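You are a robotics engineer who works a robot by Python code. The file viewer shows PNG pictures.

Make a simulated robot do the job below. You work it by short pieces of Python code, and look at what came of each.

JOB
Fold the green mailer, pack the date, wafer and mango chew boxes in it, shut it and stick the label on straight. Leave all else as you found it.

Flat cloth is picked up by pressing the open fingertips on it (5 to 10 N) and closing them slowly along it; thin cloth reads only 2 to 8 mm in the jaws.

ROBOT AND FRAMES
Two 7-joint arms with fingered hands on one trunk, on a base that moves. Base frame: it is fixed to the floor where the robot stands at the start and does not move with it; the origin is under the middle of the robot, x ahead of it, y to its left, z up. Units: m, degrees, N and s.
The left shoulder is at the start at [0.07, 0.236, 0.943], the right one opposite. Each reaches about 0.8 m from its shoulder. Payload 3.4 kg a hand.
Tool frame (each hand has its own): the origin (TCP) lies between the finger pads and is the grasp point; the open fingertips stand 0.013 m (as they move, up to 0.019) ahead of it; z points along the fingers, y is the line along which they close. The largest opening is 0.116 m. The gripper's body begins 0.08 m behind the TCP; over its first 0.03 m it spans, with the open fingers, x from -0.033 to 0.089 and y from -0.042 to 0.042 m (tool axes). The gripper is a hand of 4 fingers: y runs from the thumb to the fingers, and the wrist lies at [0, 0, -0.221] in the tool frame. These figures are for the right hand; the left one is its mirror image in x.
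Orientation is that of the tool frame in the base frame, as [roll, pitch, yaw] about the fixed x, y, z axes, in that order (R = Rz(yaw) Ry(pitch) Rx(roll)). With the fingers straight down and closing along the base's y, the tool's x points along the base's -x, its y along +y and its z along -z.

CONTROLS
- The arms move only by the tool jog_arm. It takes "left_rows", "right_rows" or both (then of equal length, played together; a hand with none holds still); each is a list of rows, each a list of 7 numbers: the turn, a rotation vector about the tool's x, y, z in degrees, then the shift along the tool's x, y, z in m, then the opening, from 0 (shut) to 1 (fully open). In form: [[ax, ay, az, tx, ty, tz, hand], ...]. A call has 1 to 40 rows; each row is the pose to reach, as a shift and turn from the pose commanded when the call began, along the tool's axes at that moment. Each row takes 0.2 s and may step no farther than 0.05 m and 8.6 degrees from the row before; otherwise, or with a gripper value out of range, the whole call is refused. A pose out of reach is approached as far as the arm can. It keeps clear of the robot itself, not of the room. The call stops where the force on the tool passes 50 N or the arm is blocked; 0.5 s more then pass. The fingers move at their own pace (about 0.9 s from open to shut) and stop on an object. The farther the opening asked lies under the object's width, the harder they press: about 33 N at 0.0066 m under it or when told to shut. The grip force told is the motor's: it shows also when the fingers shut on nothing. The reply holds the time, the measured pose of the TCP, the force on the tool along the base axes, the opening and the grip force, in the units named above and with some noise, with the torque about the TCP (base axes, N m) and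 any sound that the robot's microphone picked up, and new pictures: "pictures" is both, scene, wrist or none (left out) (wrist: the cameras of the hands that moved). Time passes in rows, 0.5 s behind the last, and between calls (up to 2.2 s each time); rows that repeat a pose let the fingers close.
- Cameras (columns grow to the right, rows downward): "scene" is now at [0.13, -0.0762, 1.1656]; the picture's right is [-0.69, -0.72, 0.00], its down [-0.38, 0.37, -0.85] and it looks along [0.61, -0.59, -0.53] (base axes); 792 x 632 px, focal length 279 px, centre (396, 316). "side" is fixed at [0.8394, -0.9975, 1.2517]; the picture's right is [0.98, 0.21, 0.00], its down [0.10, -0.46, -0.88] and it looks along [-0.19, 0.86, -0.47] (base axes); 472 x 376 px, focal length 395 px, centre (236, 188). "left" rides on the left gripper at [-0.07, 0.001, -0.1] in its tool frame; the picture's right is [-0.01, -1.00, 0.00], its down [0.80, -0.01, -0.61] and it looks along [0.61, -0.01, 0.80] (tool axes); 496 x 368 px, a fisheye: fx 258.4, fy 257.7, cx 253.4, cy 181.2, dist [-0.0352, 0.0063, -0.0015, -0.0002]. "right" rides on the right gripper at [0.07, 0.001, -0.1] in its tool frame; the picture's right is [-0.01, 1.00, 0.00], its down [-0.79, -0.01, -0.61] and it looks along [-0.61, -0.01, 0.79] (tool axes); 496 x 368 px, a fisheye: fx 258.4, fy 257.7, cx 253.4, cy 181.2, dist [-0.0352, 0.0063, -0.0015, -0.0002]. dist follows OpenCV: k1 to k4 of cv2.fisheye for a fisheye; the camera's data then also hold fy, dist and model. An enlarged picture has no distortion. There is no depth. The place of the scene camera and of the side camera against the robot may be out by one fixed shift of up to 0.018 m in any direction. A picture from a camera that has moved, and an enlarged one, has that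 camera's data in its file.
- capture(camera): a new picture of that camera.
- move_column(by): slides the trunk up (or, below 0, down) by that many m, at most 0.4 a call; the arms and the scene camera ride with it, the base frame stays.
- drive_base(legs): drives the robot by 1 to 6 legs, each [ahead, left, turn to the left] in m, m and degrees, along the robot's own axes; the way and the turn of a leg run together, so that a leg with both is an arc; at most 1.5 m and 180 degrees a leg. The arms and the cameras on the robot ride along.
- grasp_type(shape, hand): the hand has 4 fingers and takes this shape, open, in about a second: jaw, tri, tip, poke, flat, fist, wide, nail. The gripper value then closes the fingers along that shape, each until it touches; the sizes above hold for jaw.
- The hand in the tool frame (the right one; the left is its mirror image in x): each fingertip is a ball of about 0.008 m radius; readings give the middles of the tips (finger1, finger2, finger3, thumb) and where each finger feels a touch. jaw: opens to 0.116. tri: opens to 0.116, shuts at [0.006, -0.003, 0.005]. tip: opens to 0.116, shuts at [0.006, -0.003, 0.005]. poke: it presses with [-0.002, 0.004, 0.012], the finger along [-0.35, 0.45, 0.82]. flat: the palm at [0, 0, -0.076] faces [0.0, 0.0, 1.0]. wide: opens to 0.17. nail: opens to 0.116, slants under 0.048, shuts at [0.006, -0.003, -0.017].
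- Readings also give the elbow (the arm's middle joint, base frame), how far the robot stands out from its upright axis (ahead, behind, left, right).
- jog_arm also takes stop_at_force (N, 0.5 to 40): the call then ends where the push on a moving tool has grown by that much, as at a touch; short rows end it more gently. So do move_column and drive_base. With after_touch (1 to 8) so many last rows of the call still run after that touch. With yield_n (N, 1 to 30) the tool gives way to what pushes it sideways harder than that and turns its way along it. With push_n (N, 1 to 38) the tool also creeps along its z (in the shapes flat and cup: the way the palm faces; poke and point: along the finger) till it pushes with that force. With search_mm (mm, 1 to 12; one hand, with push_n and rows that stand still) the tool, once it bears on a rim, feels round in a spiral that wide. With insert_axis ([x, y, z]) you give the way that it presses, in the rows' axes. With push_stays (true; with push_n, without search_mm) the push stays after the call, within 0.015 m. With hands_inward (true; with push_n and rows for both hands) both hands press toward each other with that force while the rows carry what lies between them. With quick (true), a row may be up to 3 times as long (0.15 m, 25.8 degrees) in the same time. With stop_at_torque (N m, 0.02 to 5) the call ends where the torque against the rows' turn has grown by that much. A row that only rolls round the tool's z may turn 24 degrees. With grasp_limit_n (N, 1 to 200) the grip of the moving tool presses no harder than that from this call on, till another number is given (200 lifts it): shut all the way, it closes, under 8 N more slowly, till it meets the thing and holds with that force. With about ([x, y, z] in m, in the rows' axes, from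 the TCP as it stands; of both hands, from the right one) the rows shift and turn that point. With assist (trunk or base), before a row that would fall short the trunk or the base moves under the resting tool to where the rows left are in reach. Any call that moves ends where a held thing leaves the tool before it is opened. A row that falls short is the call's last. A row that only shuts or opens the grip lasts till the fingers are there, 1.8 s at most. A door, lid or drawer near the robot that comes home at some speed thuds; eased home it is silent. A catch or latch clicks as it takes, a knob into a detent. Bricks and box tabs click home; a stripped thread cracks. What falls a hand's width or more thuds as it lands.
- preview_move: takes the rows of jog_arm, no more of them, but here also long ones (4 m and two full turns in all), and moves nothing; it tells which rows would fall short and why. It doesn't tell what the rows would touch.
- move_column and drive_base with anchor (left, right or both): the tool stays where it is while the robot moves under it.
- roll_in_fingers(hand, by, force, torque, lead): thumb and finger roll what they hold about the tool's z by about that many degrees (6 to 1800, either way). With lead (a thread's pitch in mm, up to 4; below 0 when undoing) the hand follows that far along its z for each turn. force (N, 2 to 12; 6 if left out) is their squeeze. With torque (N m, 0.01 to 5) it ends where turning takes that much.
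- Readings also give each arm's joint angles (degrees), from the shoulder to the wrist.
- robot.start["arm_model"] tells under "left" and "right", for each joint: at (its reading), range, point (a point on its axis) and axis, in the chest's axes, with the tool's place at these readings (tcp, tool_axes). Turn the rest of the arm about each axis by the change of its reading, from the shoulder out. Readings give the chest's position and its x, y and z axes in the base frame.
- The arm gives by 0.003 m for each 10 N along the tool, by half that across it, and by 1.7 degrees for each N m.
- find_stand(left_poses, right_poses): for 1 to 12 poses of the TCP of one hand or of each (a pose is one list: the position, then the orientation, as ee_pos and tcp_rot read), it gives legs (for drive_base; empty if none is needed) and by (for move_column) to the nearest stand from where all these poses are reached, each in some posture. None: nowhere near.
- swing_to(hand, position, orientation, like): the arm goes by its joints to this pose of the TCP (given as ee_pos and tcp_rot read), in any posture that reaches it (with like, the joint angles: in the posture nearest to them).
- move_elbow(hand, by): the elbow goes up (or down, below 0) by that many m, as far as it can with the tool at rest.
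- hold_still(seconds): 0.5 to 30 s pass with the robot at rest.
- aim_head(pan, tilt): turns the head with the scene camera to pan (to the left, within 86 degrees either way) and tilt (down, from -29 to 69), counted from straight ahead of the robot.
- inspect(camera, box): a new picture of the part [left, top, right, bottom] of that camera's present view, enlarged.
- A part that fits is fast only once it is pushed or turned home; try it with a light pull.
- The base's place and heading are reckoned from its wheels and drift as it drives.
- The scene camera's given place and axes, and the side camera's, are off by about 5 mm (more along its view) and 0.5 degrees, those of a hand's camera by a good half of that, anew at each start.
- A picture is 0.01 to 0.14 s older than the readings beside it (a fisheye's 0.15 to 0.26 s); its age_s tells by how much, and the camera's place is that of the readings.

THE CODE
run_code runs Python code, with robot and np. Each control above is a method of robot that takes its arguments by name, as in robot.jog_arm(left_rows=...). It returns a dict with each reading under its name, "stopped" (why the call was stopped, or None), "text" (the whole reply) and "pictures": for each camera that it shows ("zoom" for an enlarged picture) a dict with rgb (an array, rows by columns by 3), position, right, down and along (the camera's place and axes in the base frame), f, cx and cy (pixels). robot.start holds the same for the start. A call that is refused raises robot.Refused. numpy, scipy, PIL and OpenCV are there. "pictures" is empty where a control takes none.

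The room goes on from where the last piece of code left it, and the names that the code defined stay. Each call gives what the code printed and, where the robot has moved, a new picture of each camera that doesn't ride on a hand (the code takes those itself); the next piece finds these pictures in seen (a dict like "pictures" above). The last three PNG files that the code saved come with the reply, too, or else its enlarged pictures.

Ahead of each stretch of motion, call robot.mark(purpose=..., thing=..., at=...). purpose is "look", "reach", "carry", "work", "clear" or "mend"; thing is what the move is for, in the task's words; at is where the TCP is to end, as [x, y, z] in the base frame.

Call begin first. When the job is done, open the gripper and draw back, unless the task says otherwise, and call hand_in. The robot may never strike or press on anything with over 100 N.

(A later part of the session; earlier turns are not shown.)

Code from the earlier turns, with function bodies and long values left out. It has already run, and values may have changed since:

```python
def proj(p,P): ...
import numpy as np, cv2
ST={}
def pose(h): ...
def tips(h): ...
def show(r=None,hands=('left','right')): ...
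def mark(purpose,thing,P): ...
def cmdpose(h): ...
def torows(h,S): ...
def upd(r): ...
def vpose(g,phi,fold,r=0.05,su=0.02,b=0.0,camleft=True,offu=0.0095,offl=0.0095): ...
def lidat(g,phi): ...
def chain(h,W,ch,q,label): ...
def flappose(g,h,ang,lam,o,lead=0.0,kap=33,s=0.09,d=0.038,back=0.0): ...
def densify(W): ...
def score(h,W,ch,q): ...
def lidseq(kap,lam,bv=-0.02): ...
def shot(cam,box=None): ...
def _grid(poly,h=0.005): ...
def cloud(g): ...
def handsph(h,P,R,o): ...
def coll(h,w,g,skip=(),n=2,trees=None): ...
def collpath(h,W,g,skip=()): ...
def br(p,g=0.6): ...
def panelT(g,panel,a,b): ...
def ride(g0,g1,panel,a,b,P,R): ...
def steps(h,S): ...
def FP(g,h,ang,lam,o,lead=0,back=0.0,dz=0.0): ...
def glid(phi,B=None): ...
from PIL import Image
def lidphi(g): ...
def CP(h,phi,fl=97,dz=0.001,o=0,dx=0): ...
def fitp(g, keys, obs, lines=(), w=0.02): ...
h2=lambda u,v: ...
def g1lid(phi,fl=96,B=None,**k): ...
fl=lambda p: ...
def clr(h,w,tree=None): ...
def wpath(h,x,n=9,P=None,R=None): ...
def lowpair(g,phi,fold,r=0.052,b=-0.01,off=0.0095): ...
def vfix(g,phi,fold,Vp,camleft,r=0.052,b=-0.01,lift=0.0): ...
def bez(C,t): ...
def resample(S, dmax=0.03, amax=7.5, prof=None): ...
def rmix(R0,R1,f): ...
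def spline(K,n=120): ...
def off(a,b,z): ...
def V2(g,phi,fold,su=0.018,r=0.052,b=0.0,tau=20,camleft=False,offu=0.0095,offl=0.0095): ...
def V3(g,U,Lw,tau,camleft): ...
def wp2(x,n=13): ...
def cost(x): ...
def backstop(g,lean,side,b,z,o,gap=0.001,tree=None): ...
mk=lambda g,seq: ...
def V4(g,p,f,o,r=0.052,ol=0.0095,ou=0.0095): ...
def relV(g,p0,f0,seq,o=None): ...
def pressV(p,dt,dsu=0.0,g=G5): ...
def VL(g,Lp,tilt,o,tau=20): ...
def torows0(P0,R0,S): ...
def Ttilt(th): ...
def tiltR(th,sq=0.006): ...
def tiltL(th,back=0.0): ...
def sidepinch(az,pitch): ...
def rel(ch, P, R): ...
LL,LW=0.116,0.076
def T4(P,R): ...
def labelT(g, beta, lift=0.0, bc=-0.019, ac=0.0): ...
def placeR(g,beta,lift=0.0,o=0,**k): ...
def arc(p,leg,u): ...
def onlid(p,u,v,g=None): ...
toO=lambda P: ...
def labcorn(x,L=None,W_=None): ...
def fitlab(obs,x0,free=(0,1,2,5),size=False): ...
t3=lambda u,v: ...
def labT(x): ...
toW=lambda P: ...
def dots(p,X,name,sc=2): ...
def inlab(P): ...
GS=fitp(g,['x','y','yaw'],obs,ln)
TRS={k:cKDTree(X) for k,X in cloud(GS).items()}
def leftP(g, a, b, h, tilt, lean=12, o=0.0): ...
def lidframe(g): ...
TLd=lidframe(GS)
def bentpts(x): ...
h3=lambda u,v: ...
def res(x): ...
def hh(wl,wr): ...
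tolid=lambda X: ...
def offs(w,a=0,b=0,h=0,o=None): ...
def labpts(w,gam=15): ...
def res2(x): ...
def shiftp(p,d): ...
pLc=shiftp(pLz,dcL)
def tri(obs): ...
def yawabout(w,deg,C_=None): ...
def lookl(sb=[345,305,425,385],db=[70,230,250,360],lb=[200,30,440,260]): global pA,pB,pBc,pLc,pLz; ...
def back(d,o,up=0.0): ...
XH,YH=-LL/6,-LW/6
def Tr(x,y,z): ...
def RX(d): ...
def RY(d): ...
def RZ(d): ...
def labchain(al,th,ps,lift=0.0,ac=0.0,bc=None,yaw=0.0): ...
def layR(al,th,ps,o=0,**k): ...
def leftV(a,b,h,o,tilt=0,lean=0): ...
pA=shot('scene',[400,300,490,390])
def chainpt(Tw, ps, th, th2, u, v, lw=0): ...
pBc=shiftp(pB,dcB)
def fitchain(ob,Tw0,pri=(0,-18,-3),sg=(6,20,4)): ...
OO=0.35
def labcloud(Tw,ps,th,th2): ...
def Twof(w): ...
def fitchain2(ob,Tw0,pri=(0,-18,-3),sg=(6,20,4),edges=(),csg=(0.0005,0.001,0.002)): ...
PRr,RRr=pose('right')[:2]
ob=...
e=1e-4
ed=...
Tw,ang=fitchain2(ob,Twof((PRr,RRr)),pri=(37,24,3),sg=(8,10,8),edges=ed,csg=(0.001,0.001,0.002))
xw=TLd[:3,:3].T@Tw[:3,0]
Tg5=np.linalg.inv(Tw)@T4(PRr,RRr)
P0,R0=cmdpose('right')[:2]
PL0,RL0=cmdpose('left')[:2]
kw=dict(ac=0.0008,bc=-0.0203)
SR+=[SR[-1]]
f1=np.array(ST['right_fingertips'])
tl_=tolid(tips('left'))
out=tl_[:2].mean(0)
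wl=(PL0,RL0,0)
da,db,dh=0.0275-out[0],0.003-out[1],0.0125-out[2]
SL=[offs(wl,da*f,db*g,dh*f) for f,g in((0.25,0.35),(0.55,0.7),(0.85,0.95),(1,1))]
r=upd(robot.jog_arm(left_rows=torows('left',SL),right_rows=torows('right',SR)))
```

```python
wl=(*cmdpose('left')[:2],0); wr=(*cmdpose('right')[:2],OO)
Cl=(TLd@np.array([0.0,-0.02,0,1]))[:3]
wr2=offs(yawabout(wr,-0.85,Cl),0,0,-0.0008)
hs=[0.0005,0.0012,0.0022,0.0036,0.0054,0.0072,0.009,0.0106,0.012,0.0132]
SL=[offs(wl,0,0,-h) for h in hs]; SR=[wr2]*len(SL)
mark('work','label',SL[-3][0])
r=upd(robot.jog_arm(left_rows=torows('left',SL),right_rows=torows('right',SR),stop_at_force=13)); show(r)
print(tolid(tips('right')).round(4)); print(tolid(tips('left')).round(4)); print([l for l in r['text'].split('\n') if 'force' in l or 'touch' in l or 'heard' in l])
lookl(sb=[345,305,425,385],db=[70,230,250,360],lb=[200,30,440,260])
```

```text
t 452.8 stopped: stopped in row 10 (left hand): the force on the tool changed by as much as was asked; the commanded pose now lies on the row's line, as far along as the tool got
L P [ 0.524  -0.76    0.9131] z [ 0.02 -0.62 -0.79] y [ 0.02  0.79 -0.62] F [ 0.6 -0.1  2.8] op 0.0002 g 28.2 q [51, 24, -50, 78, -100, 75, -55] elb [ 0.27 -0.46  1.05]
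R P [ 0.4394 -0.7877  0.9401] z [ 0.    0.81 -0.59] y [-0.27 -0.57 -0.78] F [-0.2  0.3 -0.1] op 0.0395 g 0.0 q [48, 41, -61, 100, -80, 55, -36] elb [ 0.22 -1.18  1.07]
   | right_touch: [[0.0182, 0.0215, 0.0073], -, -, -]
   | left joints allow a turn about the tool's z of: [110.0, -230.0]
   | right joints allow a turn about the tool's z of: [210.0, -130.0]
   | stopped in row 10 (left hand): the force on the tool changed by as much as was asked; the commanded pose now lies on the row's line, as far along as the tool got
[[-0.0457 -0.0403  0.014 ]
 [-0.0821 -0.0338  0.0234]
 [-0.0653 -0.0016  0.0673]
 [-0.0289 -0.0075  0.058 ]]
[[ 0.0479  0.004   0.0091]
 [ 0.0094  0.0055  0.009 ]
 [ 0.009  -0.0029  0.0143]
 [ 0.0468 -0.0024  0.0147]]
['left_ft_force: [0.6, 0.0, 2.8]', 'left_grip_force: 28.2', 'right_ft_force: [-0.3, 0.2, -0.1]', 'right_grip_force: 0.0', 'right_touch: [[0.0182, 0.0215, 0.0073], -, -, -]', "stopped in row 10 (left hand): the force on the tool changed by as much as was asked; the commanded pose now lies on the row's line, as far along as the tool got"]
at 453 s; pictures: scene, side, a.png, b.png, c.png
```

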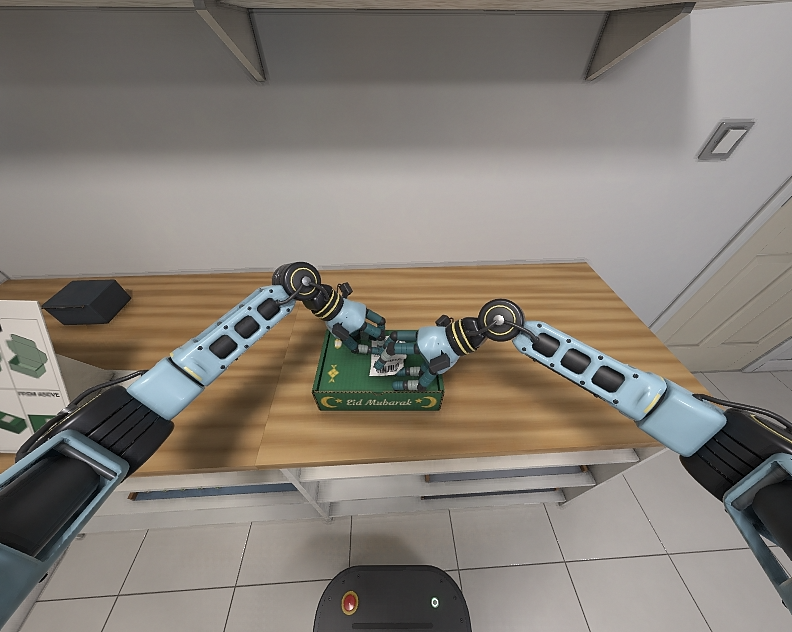

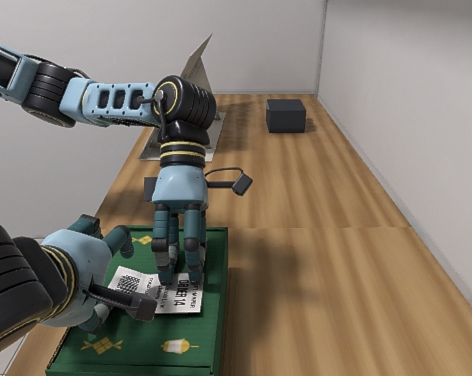

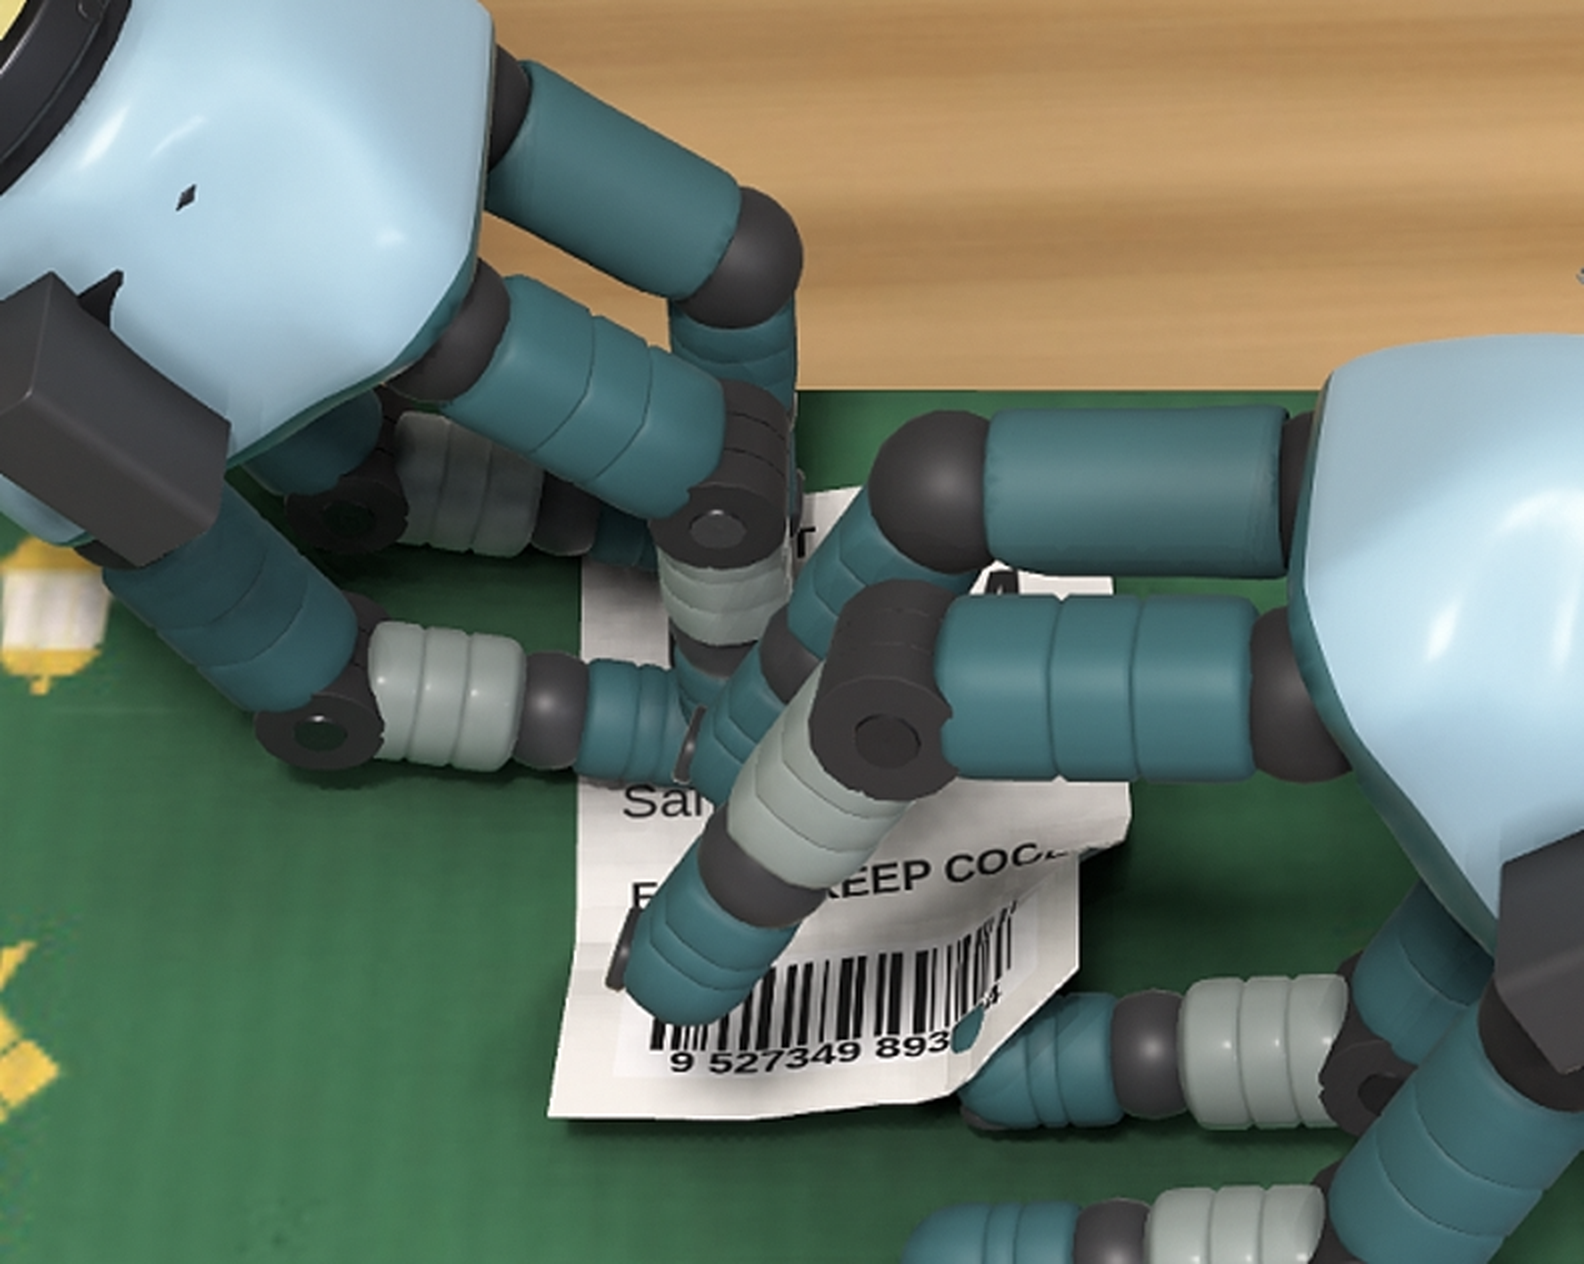

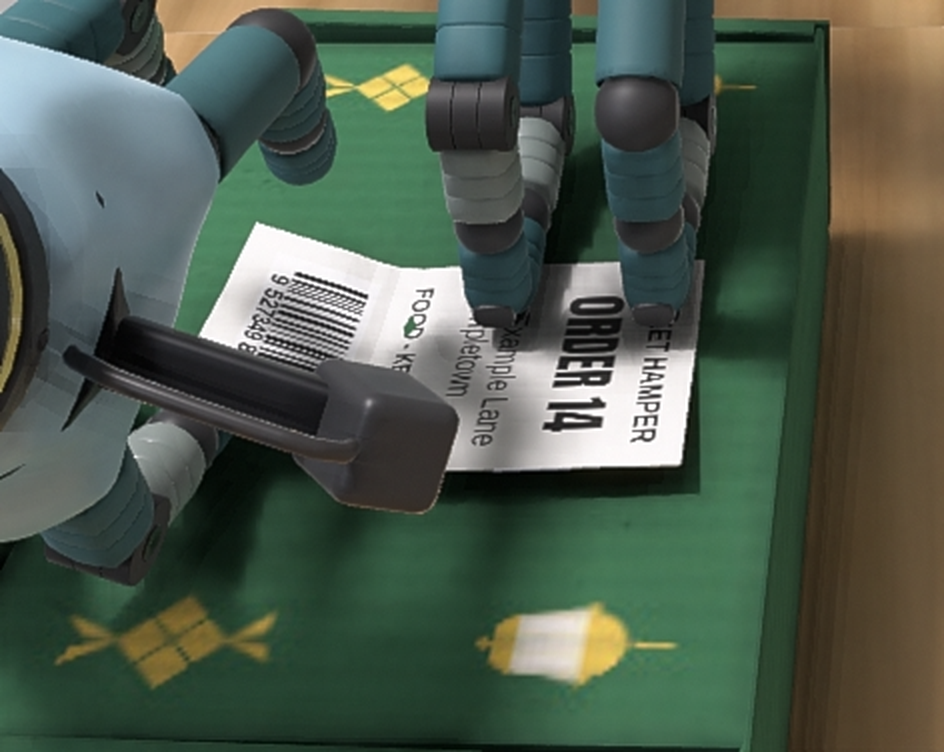

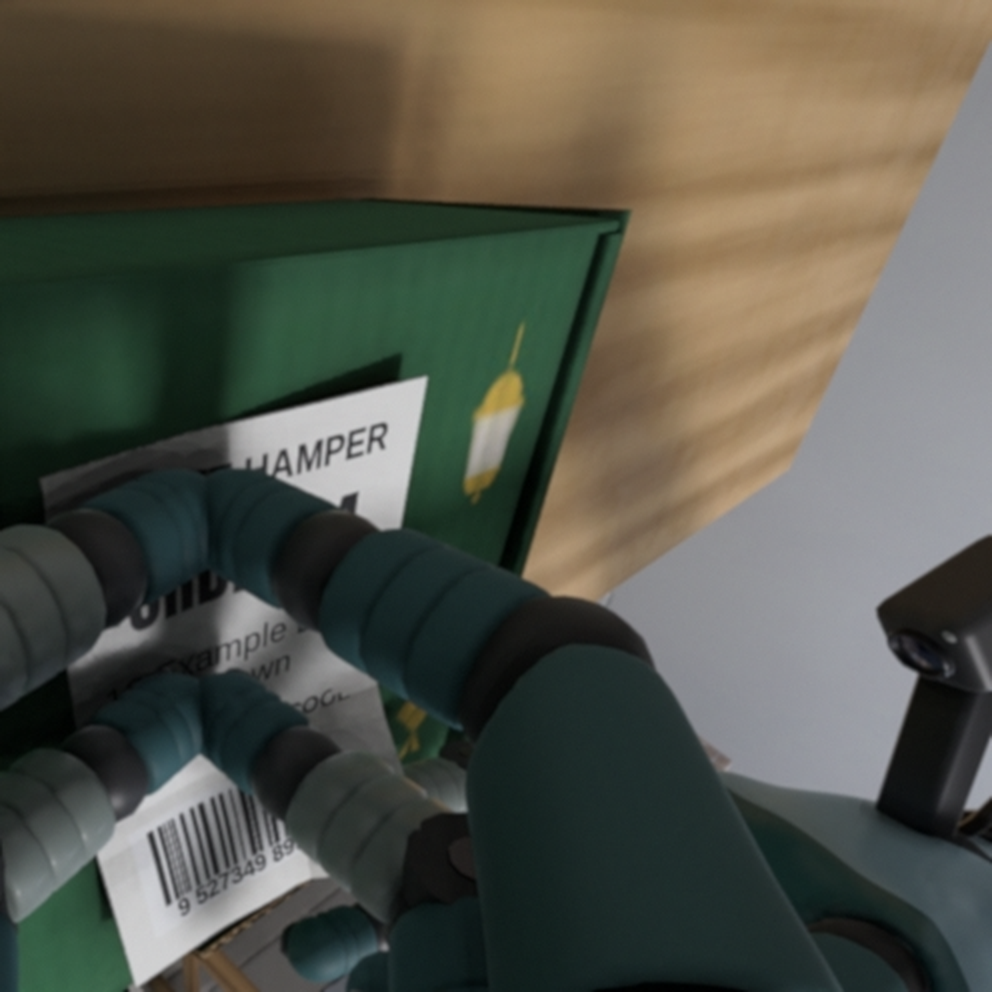

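```python
print('scene lm',onlid(pA,*h2(40,693))[1].round(4),onlid(pA,*h2(800,390))[1].round(4),onlid(pA,*h2(1300,391))[1].round(4))
for nm,p,uvs in (('scene left edge',pA,[(582,565),(581,650),(579,785),(577,900)]),('side left edge',pBc,[(410,267),(590,262),(705,260)])):
    print(nm,[onlid(p,*h2(*uv))[1].round(4) for uv in uvs])
print('tail-left',tri([(pBc,h2(705,260)),(pLc,h2(41,478))]),'tail-right',tri([(pBc,h2(682,465)),(pLc,h2(428,376))]),'front-left',tri([(pA,h2(548,1116)),(pBc,h2(257,222)),(pLc,h2(136,990))]))
pZ=shot('side',[130,255,215,325]); Image.fromarray(pZ['rgb']).resize((pZ['rgb'].shape[1]*3,pZ['rgb'].shape[0]*3),Image.LANCZOS).save('a.png')
pRz=shot('right'); Image.fromarray(pRz['rgb']).resize((pRz['rgb'].shape[1]*3,pRz['rgb'].shape[0]*3),Image.LANCZOS).save('b.png')
pLf=shot('left'); Image.fromarray(pLf['rgb']).resize((pLf['rgb'].shape[1]*3,pLf['rgb'].shape[0]*3),Image.LANCZOS).save('c.png')
```

```text
scene lm [0.0235 0.0958] [ 0.08   -0.0103] [ 0.0799 -0.0855]
scene left edge [array([0.0466, 0.0205]), array([0.0312, 0.0198]), array([0.0079, 0.0187]), array([-0.0111,  0.0179])]
side left edge [array([-0.0163,  0.0191]), array([0.0292, 0.0212]), array([0.0583, 0.0221])]
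tail-left (array([0.0586, 0.0208, 0.0011]), [0.0001, 0.0001]) tail-right (array([ 0.0619, -0.054 ,  0.0072]), [0.0005, 0.0005]) front-left (array([-0.0531,  0.0184,  0.0145]), [0.0004, 0.0004, 0.0003])
at 453 s; pictures: a.png, b.png, c.png
```

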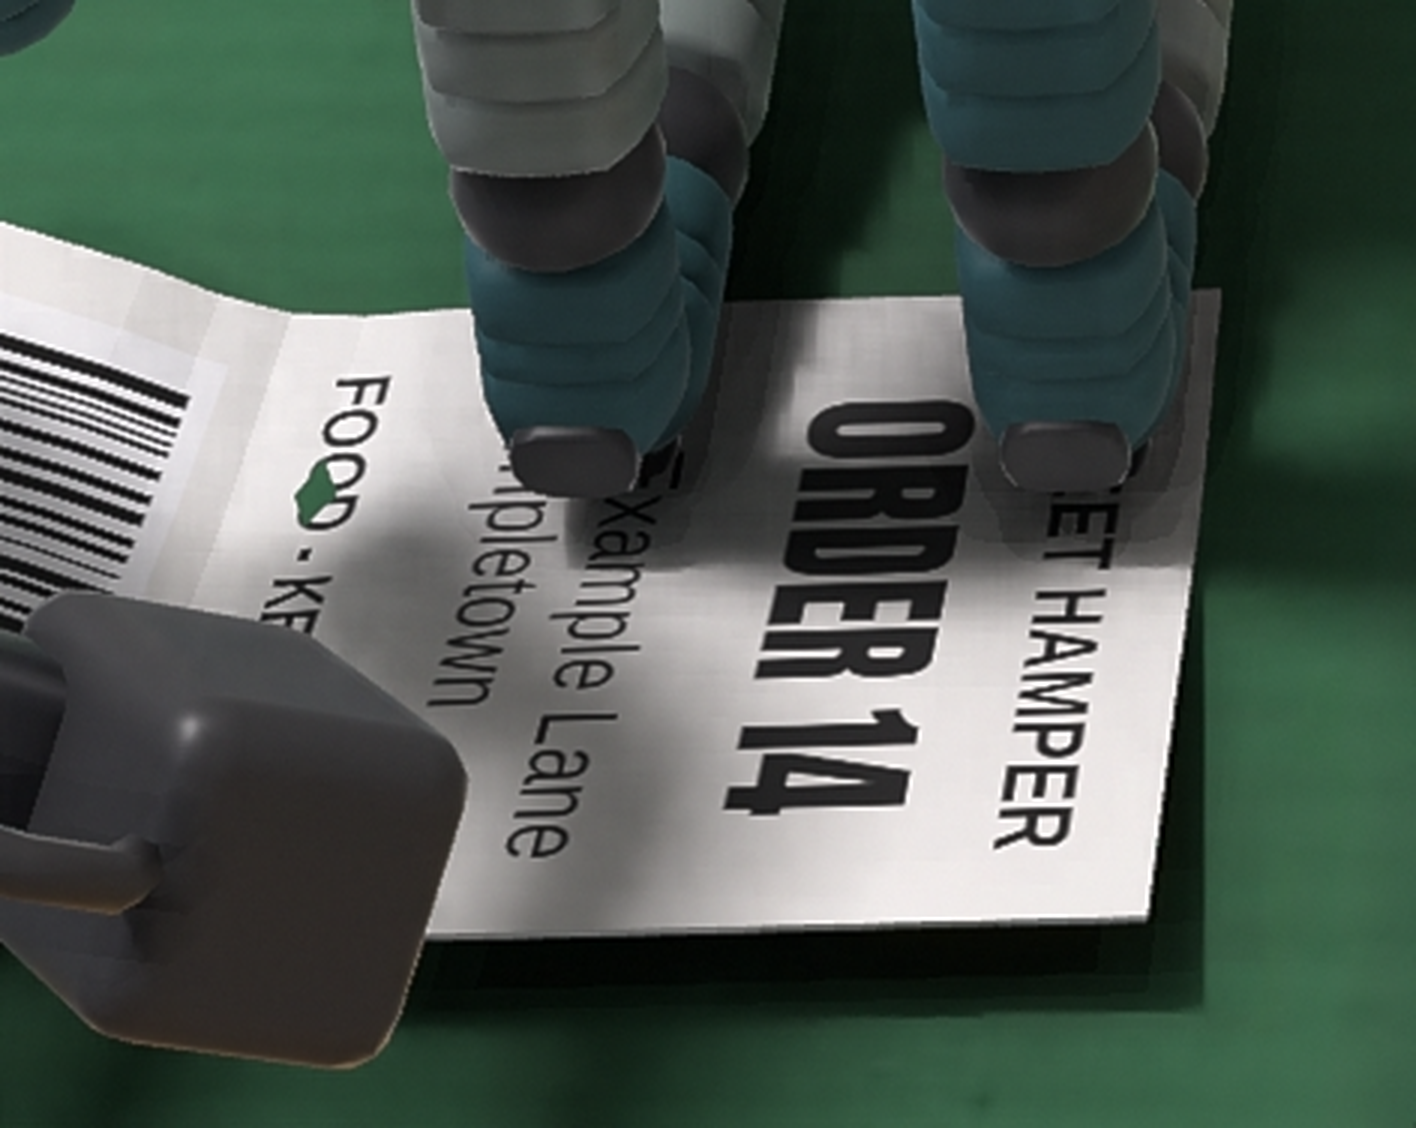

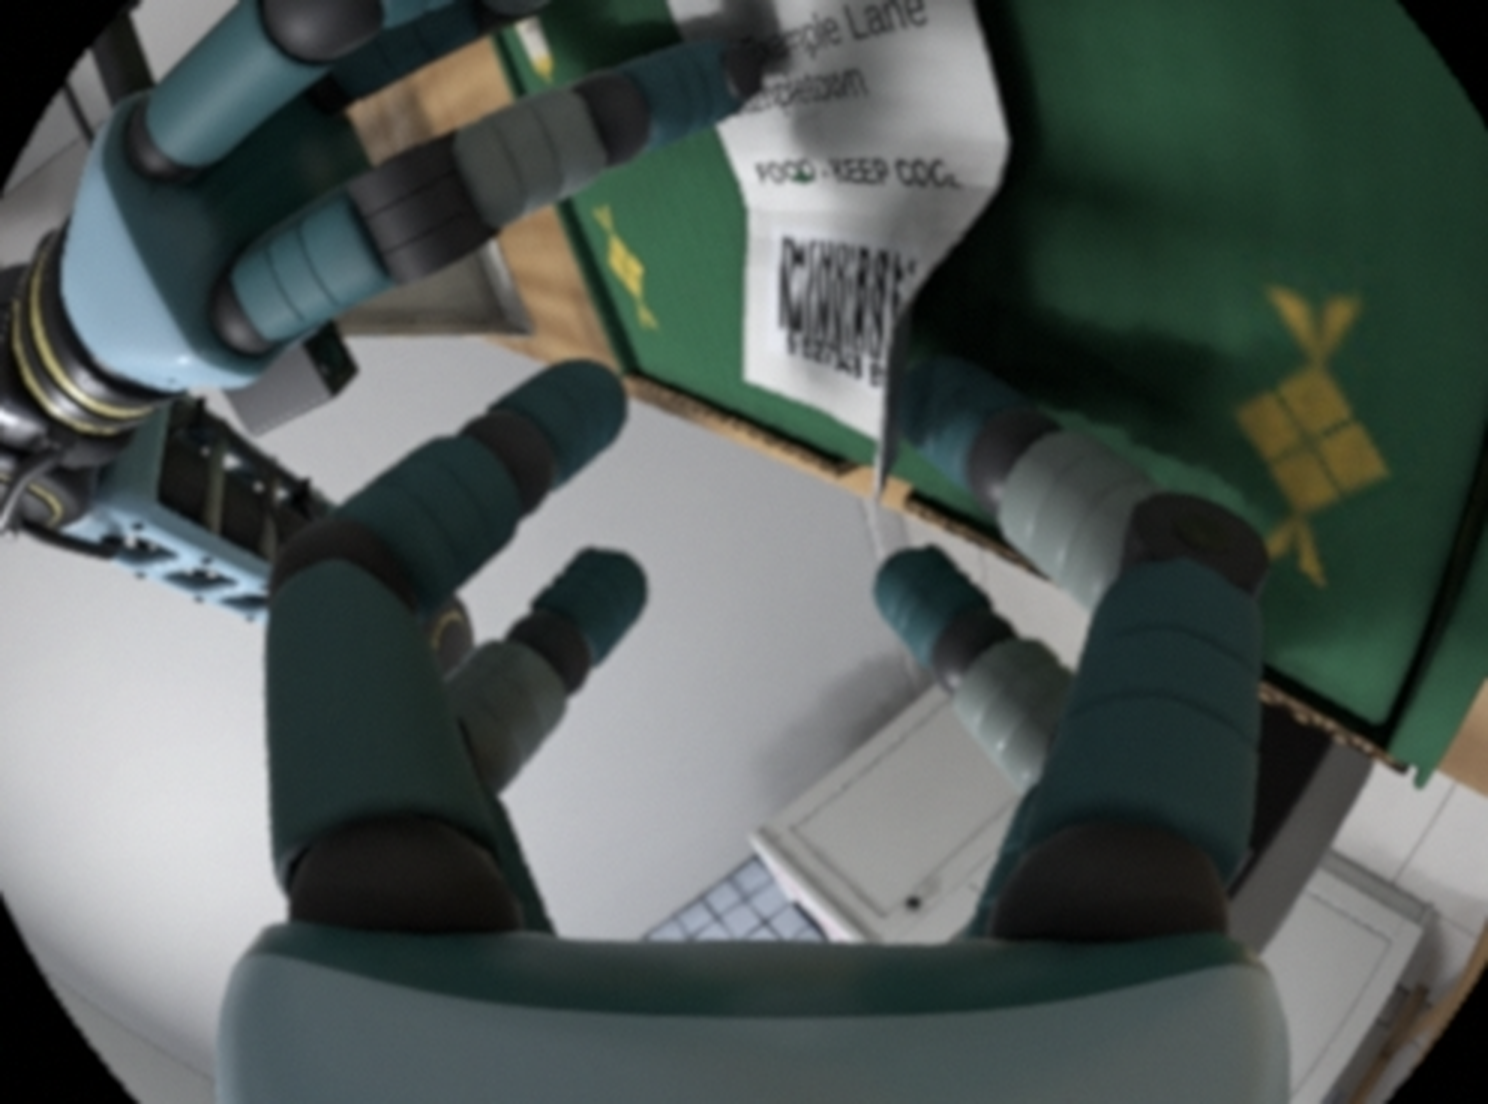

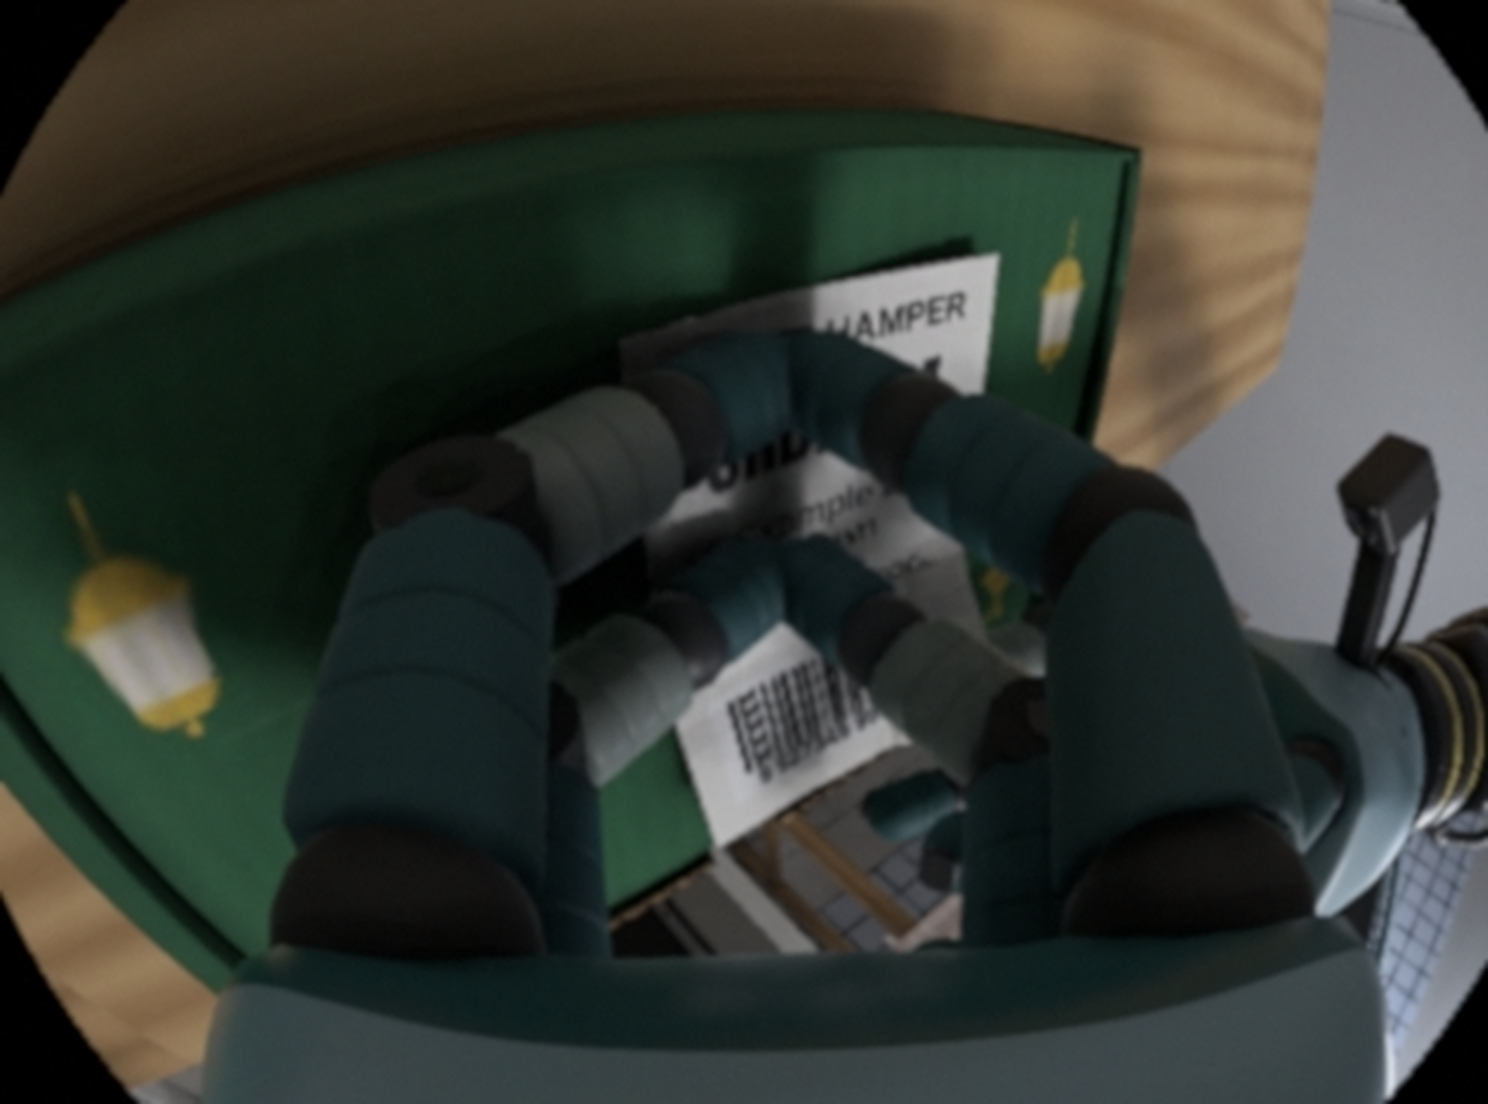

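```python
wl=(*cmdpose('left')[:2],0); wr=(*cmdpose('right')[:2],OO)
print(tolid(wl[0]).round(4),tolid(pose('left')[0]).round(4),tolid(wr[0]).round(4),tolid(pose('right')[0]).round(4))
Cl=(TLd@np.array([0.028,0.004,0,1]))[:3]
SL=[yawabout(wl,-d,Cl) for d in (0.9,1.8,2.5,2.5)]; SR=[yawabout(wr,-d,Cl) for d in (0.9,1.8,2.5,2.5)]
mark('mend','label',SR[-1][0])
r=upd(robot.jog_arm(left_rows=torows('left',SL),right_rows=torows('right',SR))); show(r)
print(tolid(tips('right')).round(4)); print(tolid(tips('left')).round(4)); print([l for l in r['text'].split('\n') if 'force' in l or 'touch' in l or 'heard' in l])
lookl(sb=[345,305,425,385],db=[70,230,250,360],lb=[200,30,440,260])
```

```text
[[0.0278 0.0039 0.0135]] [[0.0279 0.0041 0.0141]] [[-0.0554 -0.0246  0.0438]] [[-0.0554 -0.0246  0.0438]]
t 453.9 stopped: None
L P [ 0.5239 -0.7607  0.9121] z [-0.01 -0.62 -0.79] y [ 0.06  0.79 -0.62] F [-0.2 -0.4  3. ] op 0.0002 g 27.7 q [52, 24, -50, 76, -98, 77, -58] elb [ 0.27 -0.46  1.06]
R P [ 0.4384 -0.7839  0.939 ] z [ 0.04  0.81 -0.59] y [-0.29 -0.55 -0.78] F [ 0.4 -0.2  1.2] op 0.0399 g 0.0 q [48, 42, -62, 102, -83, 52, -33] elb [ 0.22 -1.18  1.06]
   | right_touch: [[0.0179, 0.0208, 0.0057], -, -, -]
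   | left joints allow a turn about the tool's z of: [110.0, -230.0]
   | right joints allow a turn about the tool's z of: [210.0, -140.0]
[[-0.0467 -0.0367  0.0133]
 [-0.0836 -0.029   0.0224]
 [-0.0654  0.0026  0.0662]
 [-0.0293 -0.0049  0.0569]]
[[ 0.0469  0.004   0.0076]
 [ 0.009   0.0042  0.0074]
 [ 0.0086 -0.0027  0.0133]
 [ 0.0464 -0.0039  0.0137]]
['left_ft_force: [-0.1, -0.4, 3.0]', 'left_grip_force: 27.7', 'right_ft_force: [0.4, -0.1, 1.2]', 'right_grip_force: 0.0', 'right_touch: [[0.0179, 0.0208, 0.0057], -, -, -]']
at 454 s; pictures: scene, side, a.png, b.png, c.png
```

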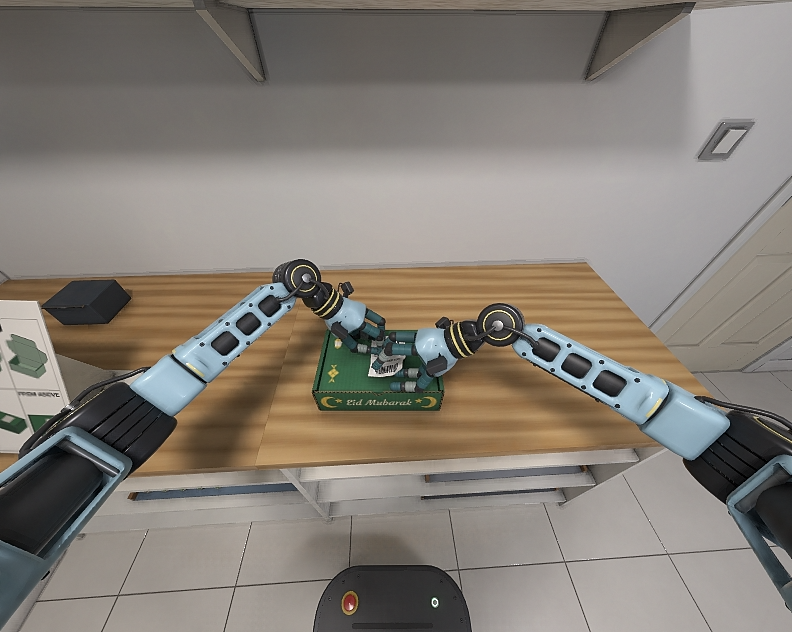

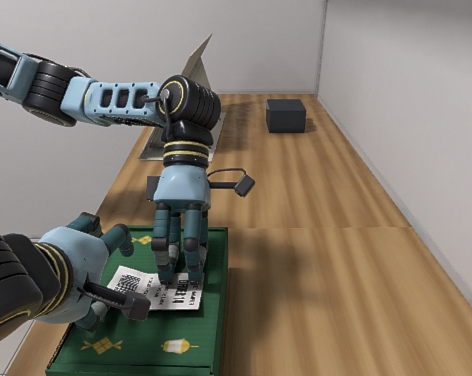

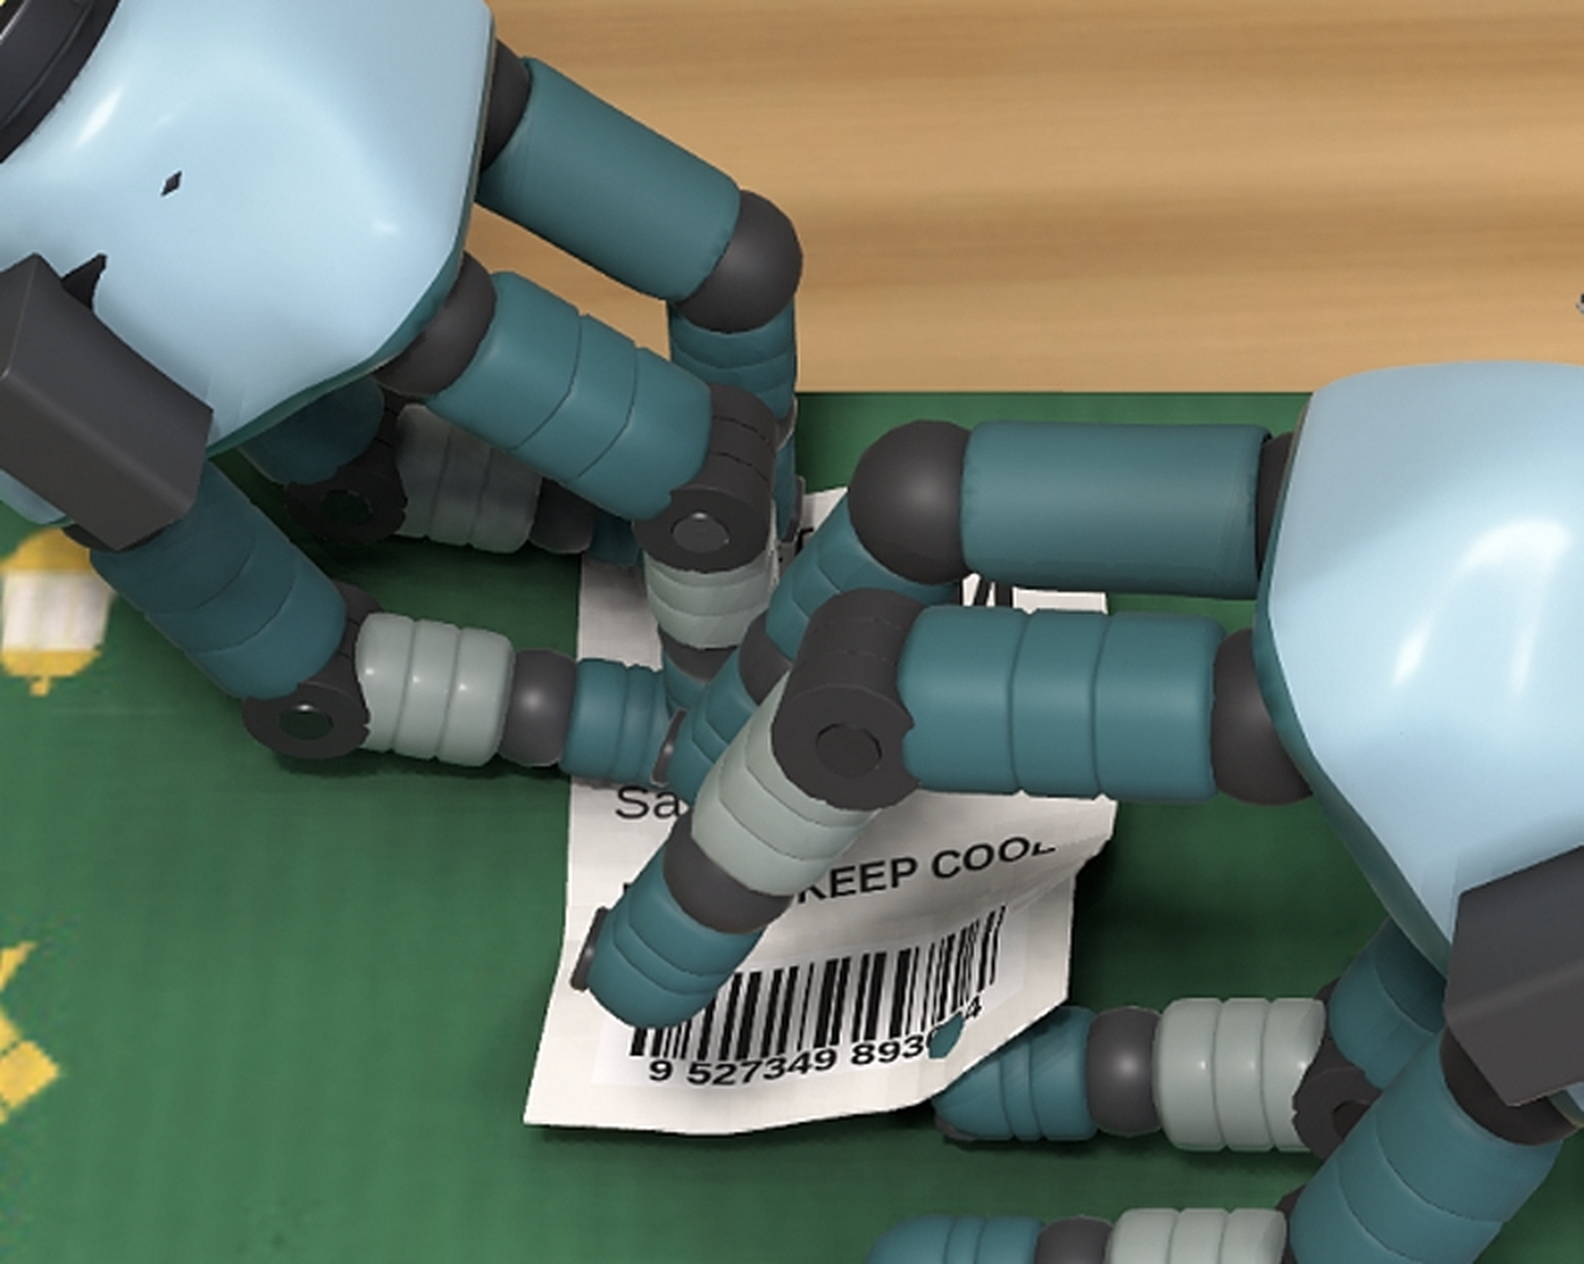

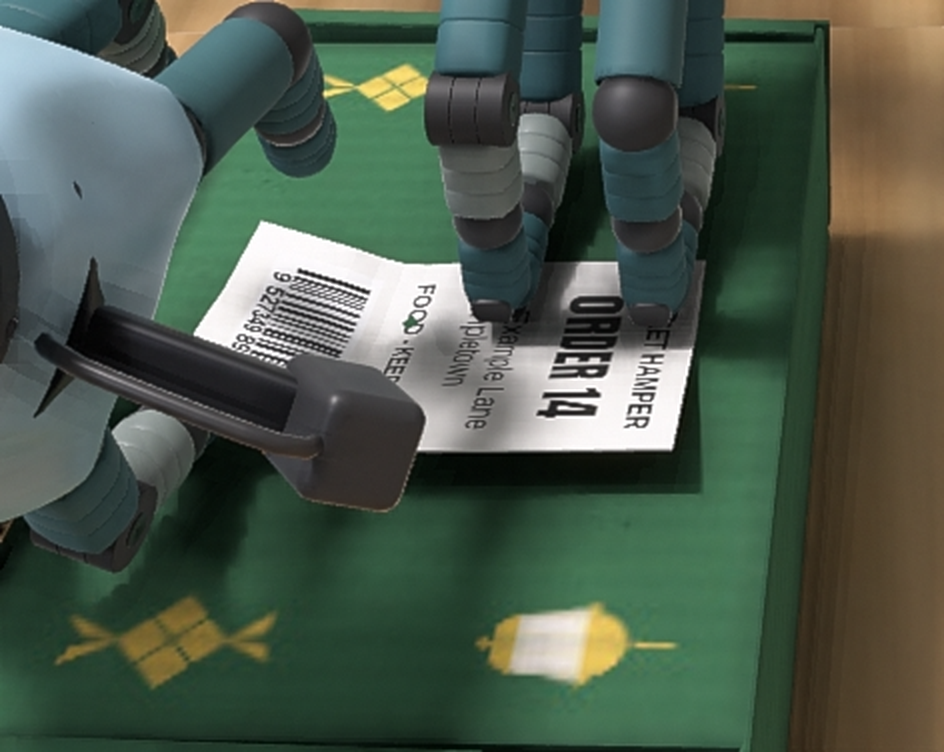

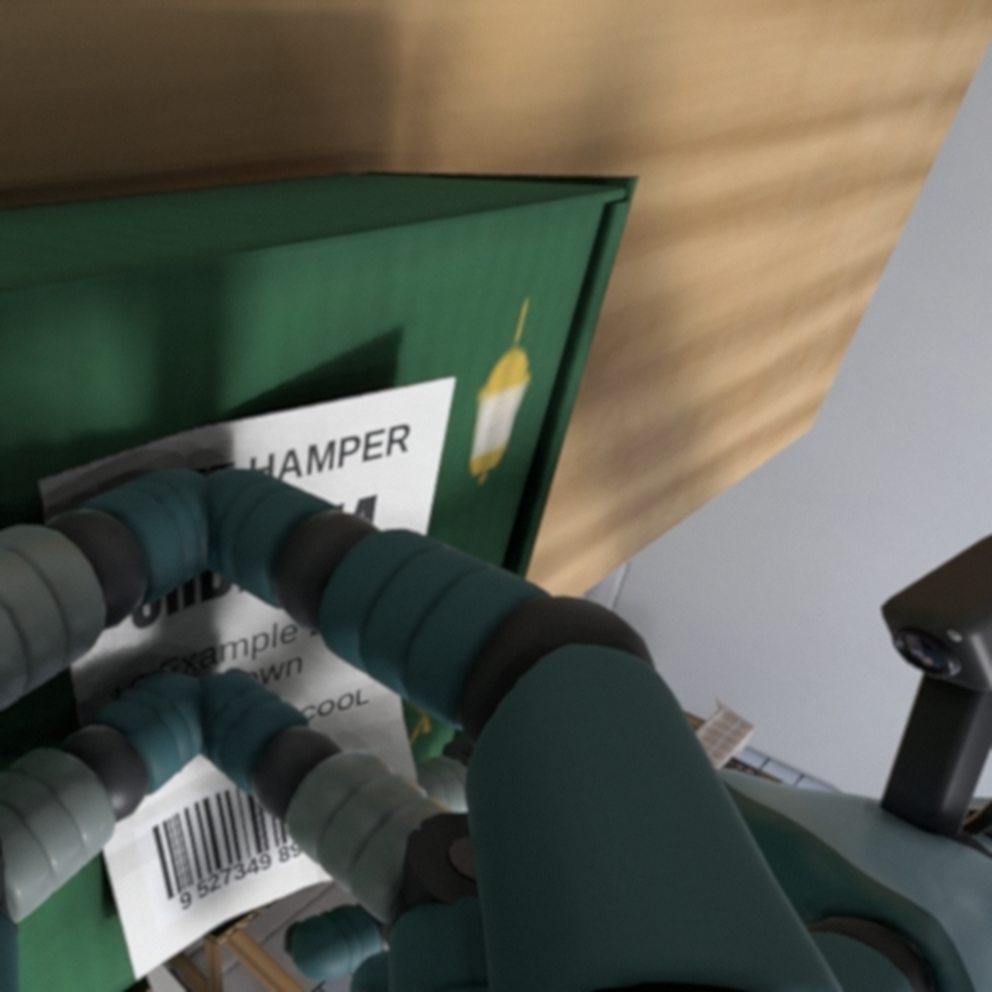

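```python
print('scene lm',onlid(pA,*h2(40,694))[1].round(4),onlid(pA,*h2(800,392))[1].round(4),onlid(pA,*h2(1290,392))[1].round(4))
def edge_pts(p,a_list,b0,w=0.004,side=1):
    # sub-pixel label edge across b at given a (on lid plane)
    from scipy.ndimage import map_coordinates
    im=p['rgb'].astype(float); ch=im[...,0]; out=[]
    for a in a_list:
        bs=np.linspace(b0-w,b0+w,161); X=(TLd@np.stack([np.full_like(bs,a),bs,np.full_like(bs,0.0003),np.ones_like(bs)]))[:3].T; U=proj(p,X)
        v=map_coordinates(ch,[U[:,1]-0.5,U[:,0]-0.5],order=1); g=-side*np.gradient(v); i=g.argmax(); lo,hi=max(i-12,0),min(i+13,len(g)); gg=np.clip(g[lo:hi],0,None)
        out.append((a,float((gg*bs[lo:hi]).sum()/gg.sum()),float(gg.sum())))
    return np.array(out)
print(edge_pts(pA,[-0.012,-0.008,-0.004,0,0.004,0.033,0.036,0.039,0.042,0.045],0.020).round(4))
print(edge_pts(pBc,[-0.012,-0.008,-0.004,0.022,0.026,0.030,0.034],0.0205).round(4))
print('tail-left',tri([(pBc,h2(705,261)),(pLc,h2(39,480))]),'tail-right',tri([(pBc,h2(673,449)),(pLc,h2(456,377))]),'front-left',tri([(pA,h2(524,1124)),(pBc,h2(261,220)),(pLc,h2(137,980))]))
```

```text
scene lm [0.0235 0.0958] [ 0.0797 -0.0103] [ 0.0798 -0.0839]
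[[ -0.012    0.0193 204.7136]
 [ -0.008    0.0193 200.3546]
 [ -0.004    0.0196 182.8583]
 [  0.       0.0197 162.6153]
 [  0.004    0.0198 151.7059]
 [  0.033    0.0203 146.3849]
 [  0.036    0.0204 121.7676]
 [  0.039    0.0205 122.0348]
 [  0.042    0.0205  86.9383]
 [  0.045    0.0205  64.8415]]
[[ -0.012    0.02   104.9835]
 [ -0.008    0.0201 163.6169]
 [ -0.004    0.0199  87.2304]
 [  0.022    0.0209  35.4848]
 [  0.026    0.0211  88.8282]
 [  0.03     0.021  154.1012]
 [  0.034    0.0211 139.0416]]
tail-left (array([0.0591, 0.0209, 0.0004]), [0.0007, 0.0007]) tail-right (array([ 0.0606, -0.0543,  0.0121]), [0.0003, 0.0003]) front-left (array([-0.0531,  0.0216,  0.0122]), [0.0001, 0.0006, 0.0006])
at 454 s; pictures: none, as the robot has not moved
```

```python
wl=(*cmdpose('left')[:2],0); wr=(*cmdpose('right')[:2],OO)
SL=[offs(wl,0,0,-h) for h in (0.002,0.0042,0.006,0.006)]
pts_=[(-0.0025,-0.001,0.0002),(-0.0055,-0.0022,0.0006),(-0.009,-0.0036,0.0014),(-0.013,-0.0054,0.0028),(-0.017,-0.008,0.005),(-0.021,-0.0115,0.008),(-0.024,-0.016,0.011),(-0.026,-0.021,0.014)]
SR=[offs(wr,*p) for p in pts_]
for w in SR: print(coll('right',w,GS,trees=TRS,n=1),hh(SL[-1],w))
mark('work','label',SL[-1][0])
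r=upd(robot.jog_arm(left_rows=torows('left',SL))); show(r,('left',)); print(tolid(tips('left')).round(4))
Fz=ST['left_ft_force'][2]
pA1=shot('scene',[345,305,425,385]); print(edge_pts(pA1,[-0.012,-0.004,0.004,0.033,0.039],0.020).round(4))
if Fz>9:
    mark('clear','label',SR[-1][0])
    r=upd(robot.jog_arm(right_rows=torows('right',SR),stop_at_force=9)); show(r)
    print(tolid(tips('right')).round(4)); print([l for l in r['text'].split('\n') if 'force' in l or 'touch' in l or 'heard' in l])
lookl(sb=[345,305,425,385],db=[70,230,250,360],lb=[200,30,440,260])
```

```text
[(0.006, 'lid', 'tip')] (0.019, 'knuckle', 'link')
[(0.006, 'lid', 'tip')] (0.022, 'knuckle', 'link')
[(0.007, 'lid', 'tip')] (0.026, 'knuckle', 'link')
[(0.008, 'lid', 'tip')] (0.03, 'knuckle', 'link')
[(0.01, 'lid', 'tip')] (0.035, 'knuckle', 'tip')
[(0.013, 'lid', 'tip')] (0.04, 'knuckle', 'tip')
[(0.015, 'F', 'tip')] (0.044, 'knuckle', 'tip')
[(0.016, 'F', 'tip')] (0.047, 'knuckle', 'tip')
t 455.0 stopped: None
L P [ 0.5237 -0.7605  0.9116] z [-0.01 -0.62 -0.79] y [ 0.06  0.78 -0.62] F [ 0.1 -0.1 14.3] op 0.0002 g 28.3 q [52, 24, -50, 75, -98, 76, -58] elb [ 0.27 -0.46  1.06]
   | right_touch: [[0.0181, 0.0213, 0.0043], -, -, -]
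   | left joints allow a turn about the tool's z of: [110.0, -230.0]
[[ 0.0473  0.0028  0.0078]
 [ 0.009   0.0045  0.0086]
 [ 0.008  -0.0024  0.013 ]
 [ 0.0462 -0.0037  0.0133]]
[[ -0.012    0.0194 202.0138]
 [ -0.004    0.0196 180.4221]
 [  0.004    0.0198 156.462 ]
 [  0.033    0.0203 140.8746]
 [  0.039    0.0205 111.435 ]]
t 456.6 stopped: stopped in row 5 (right hand): the force on the tool changed by as much as was asked; the commanded pose now lies on the row's line, as far along as the tool got
L P [ 0.5235 -0.7607  0.912 ] z [-0.01 -0.62 -0.78] y [ 0.06  0.78 -0.62] F [-0.4  0.8  0.7] op 0.0002 g 28.2 q [52, 24, -50, 76, -98, 76, -58] elb [ 0.27 -0.46  1.06]
R P [ 0.4326 -0.7856  0.9394] z [ 0.04  0.81 -0.58] y [-0.29 -0.55 -0.78] F [0.2 0.  0.7] op 0.0401 g 0.1 q [47, 43, -62, 104, -83, 52, -32] elb [ 0.21 -1.19  1.06]
   | right_touch: [[0.0172, 0.0234, 0.0074], -, -, -]
   | right joints allow a turn about the tool's z of: [280.0, -140.0]
   | stopped in row 5 (right hand): the force on the tool changed by as much as was asked; the commanded pose now lies on the row's line, as far along as the tool got
[[-0.0529 -0.0387  0.0136]
 [-0.0892 -0.0305  0.0228]
 [-0.0713  0.0008  0.0669]
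 [-0.0351 -0.0068  0.0577]]
['left_ft_force: [-0.6, 0.7, 0.7]', 'left_grip_force: 28.2', 'right_ft_force: [0.2, 0.1, 0.7]', 'right_grip_force: 0.1', 'right_touch: [[0.0172, 0.0234, 0.0074], -, -, -]', "stopped in row 5 (right hand): the force on the tool changed by as much as was asked; the commanded pose now lies on the row's line, as far along as the tool got"]
at 457 s; pictures: scene, side, a.png, b.png, c.png
```

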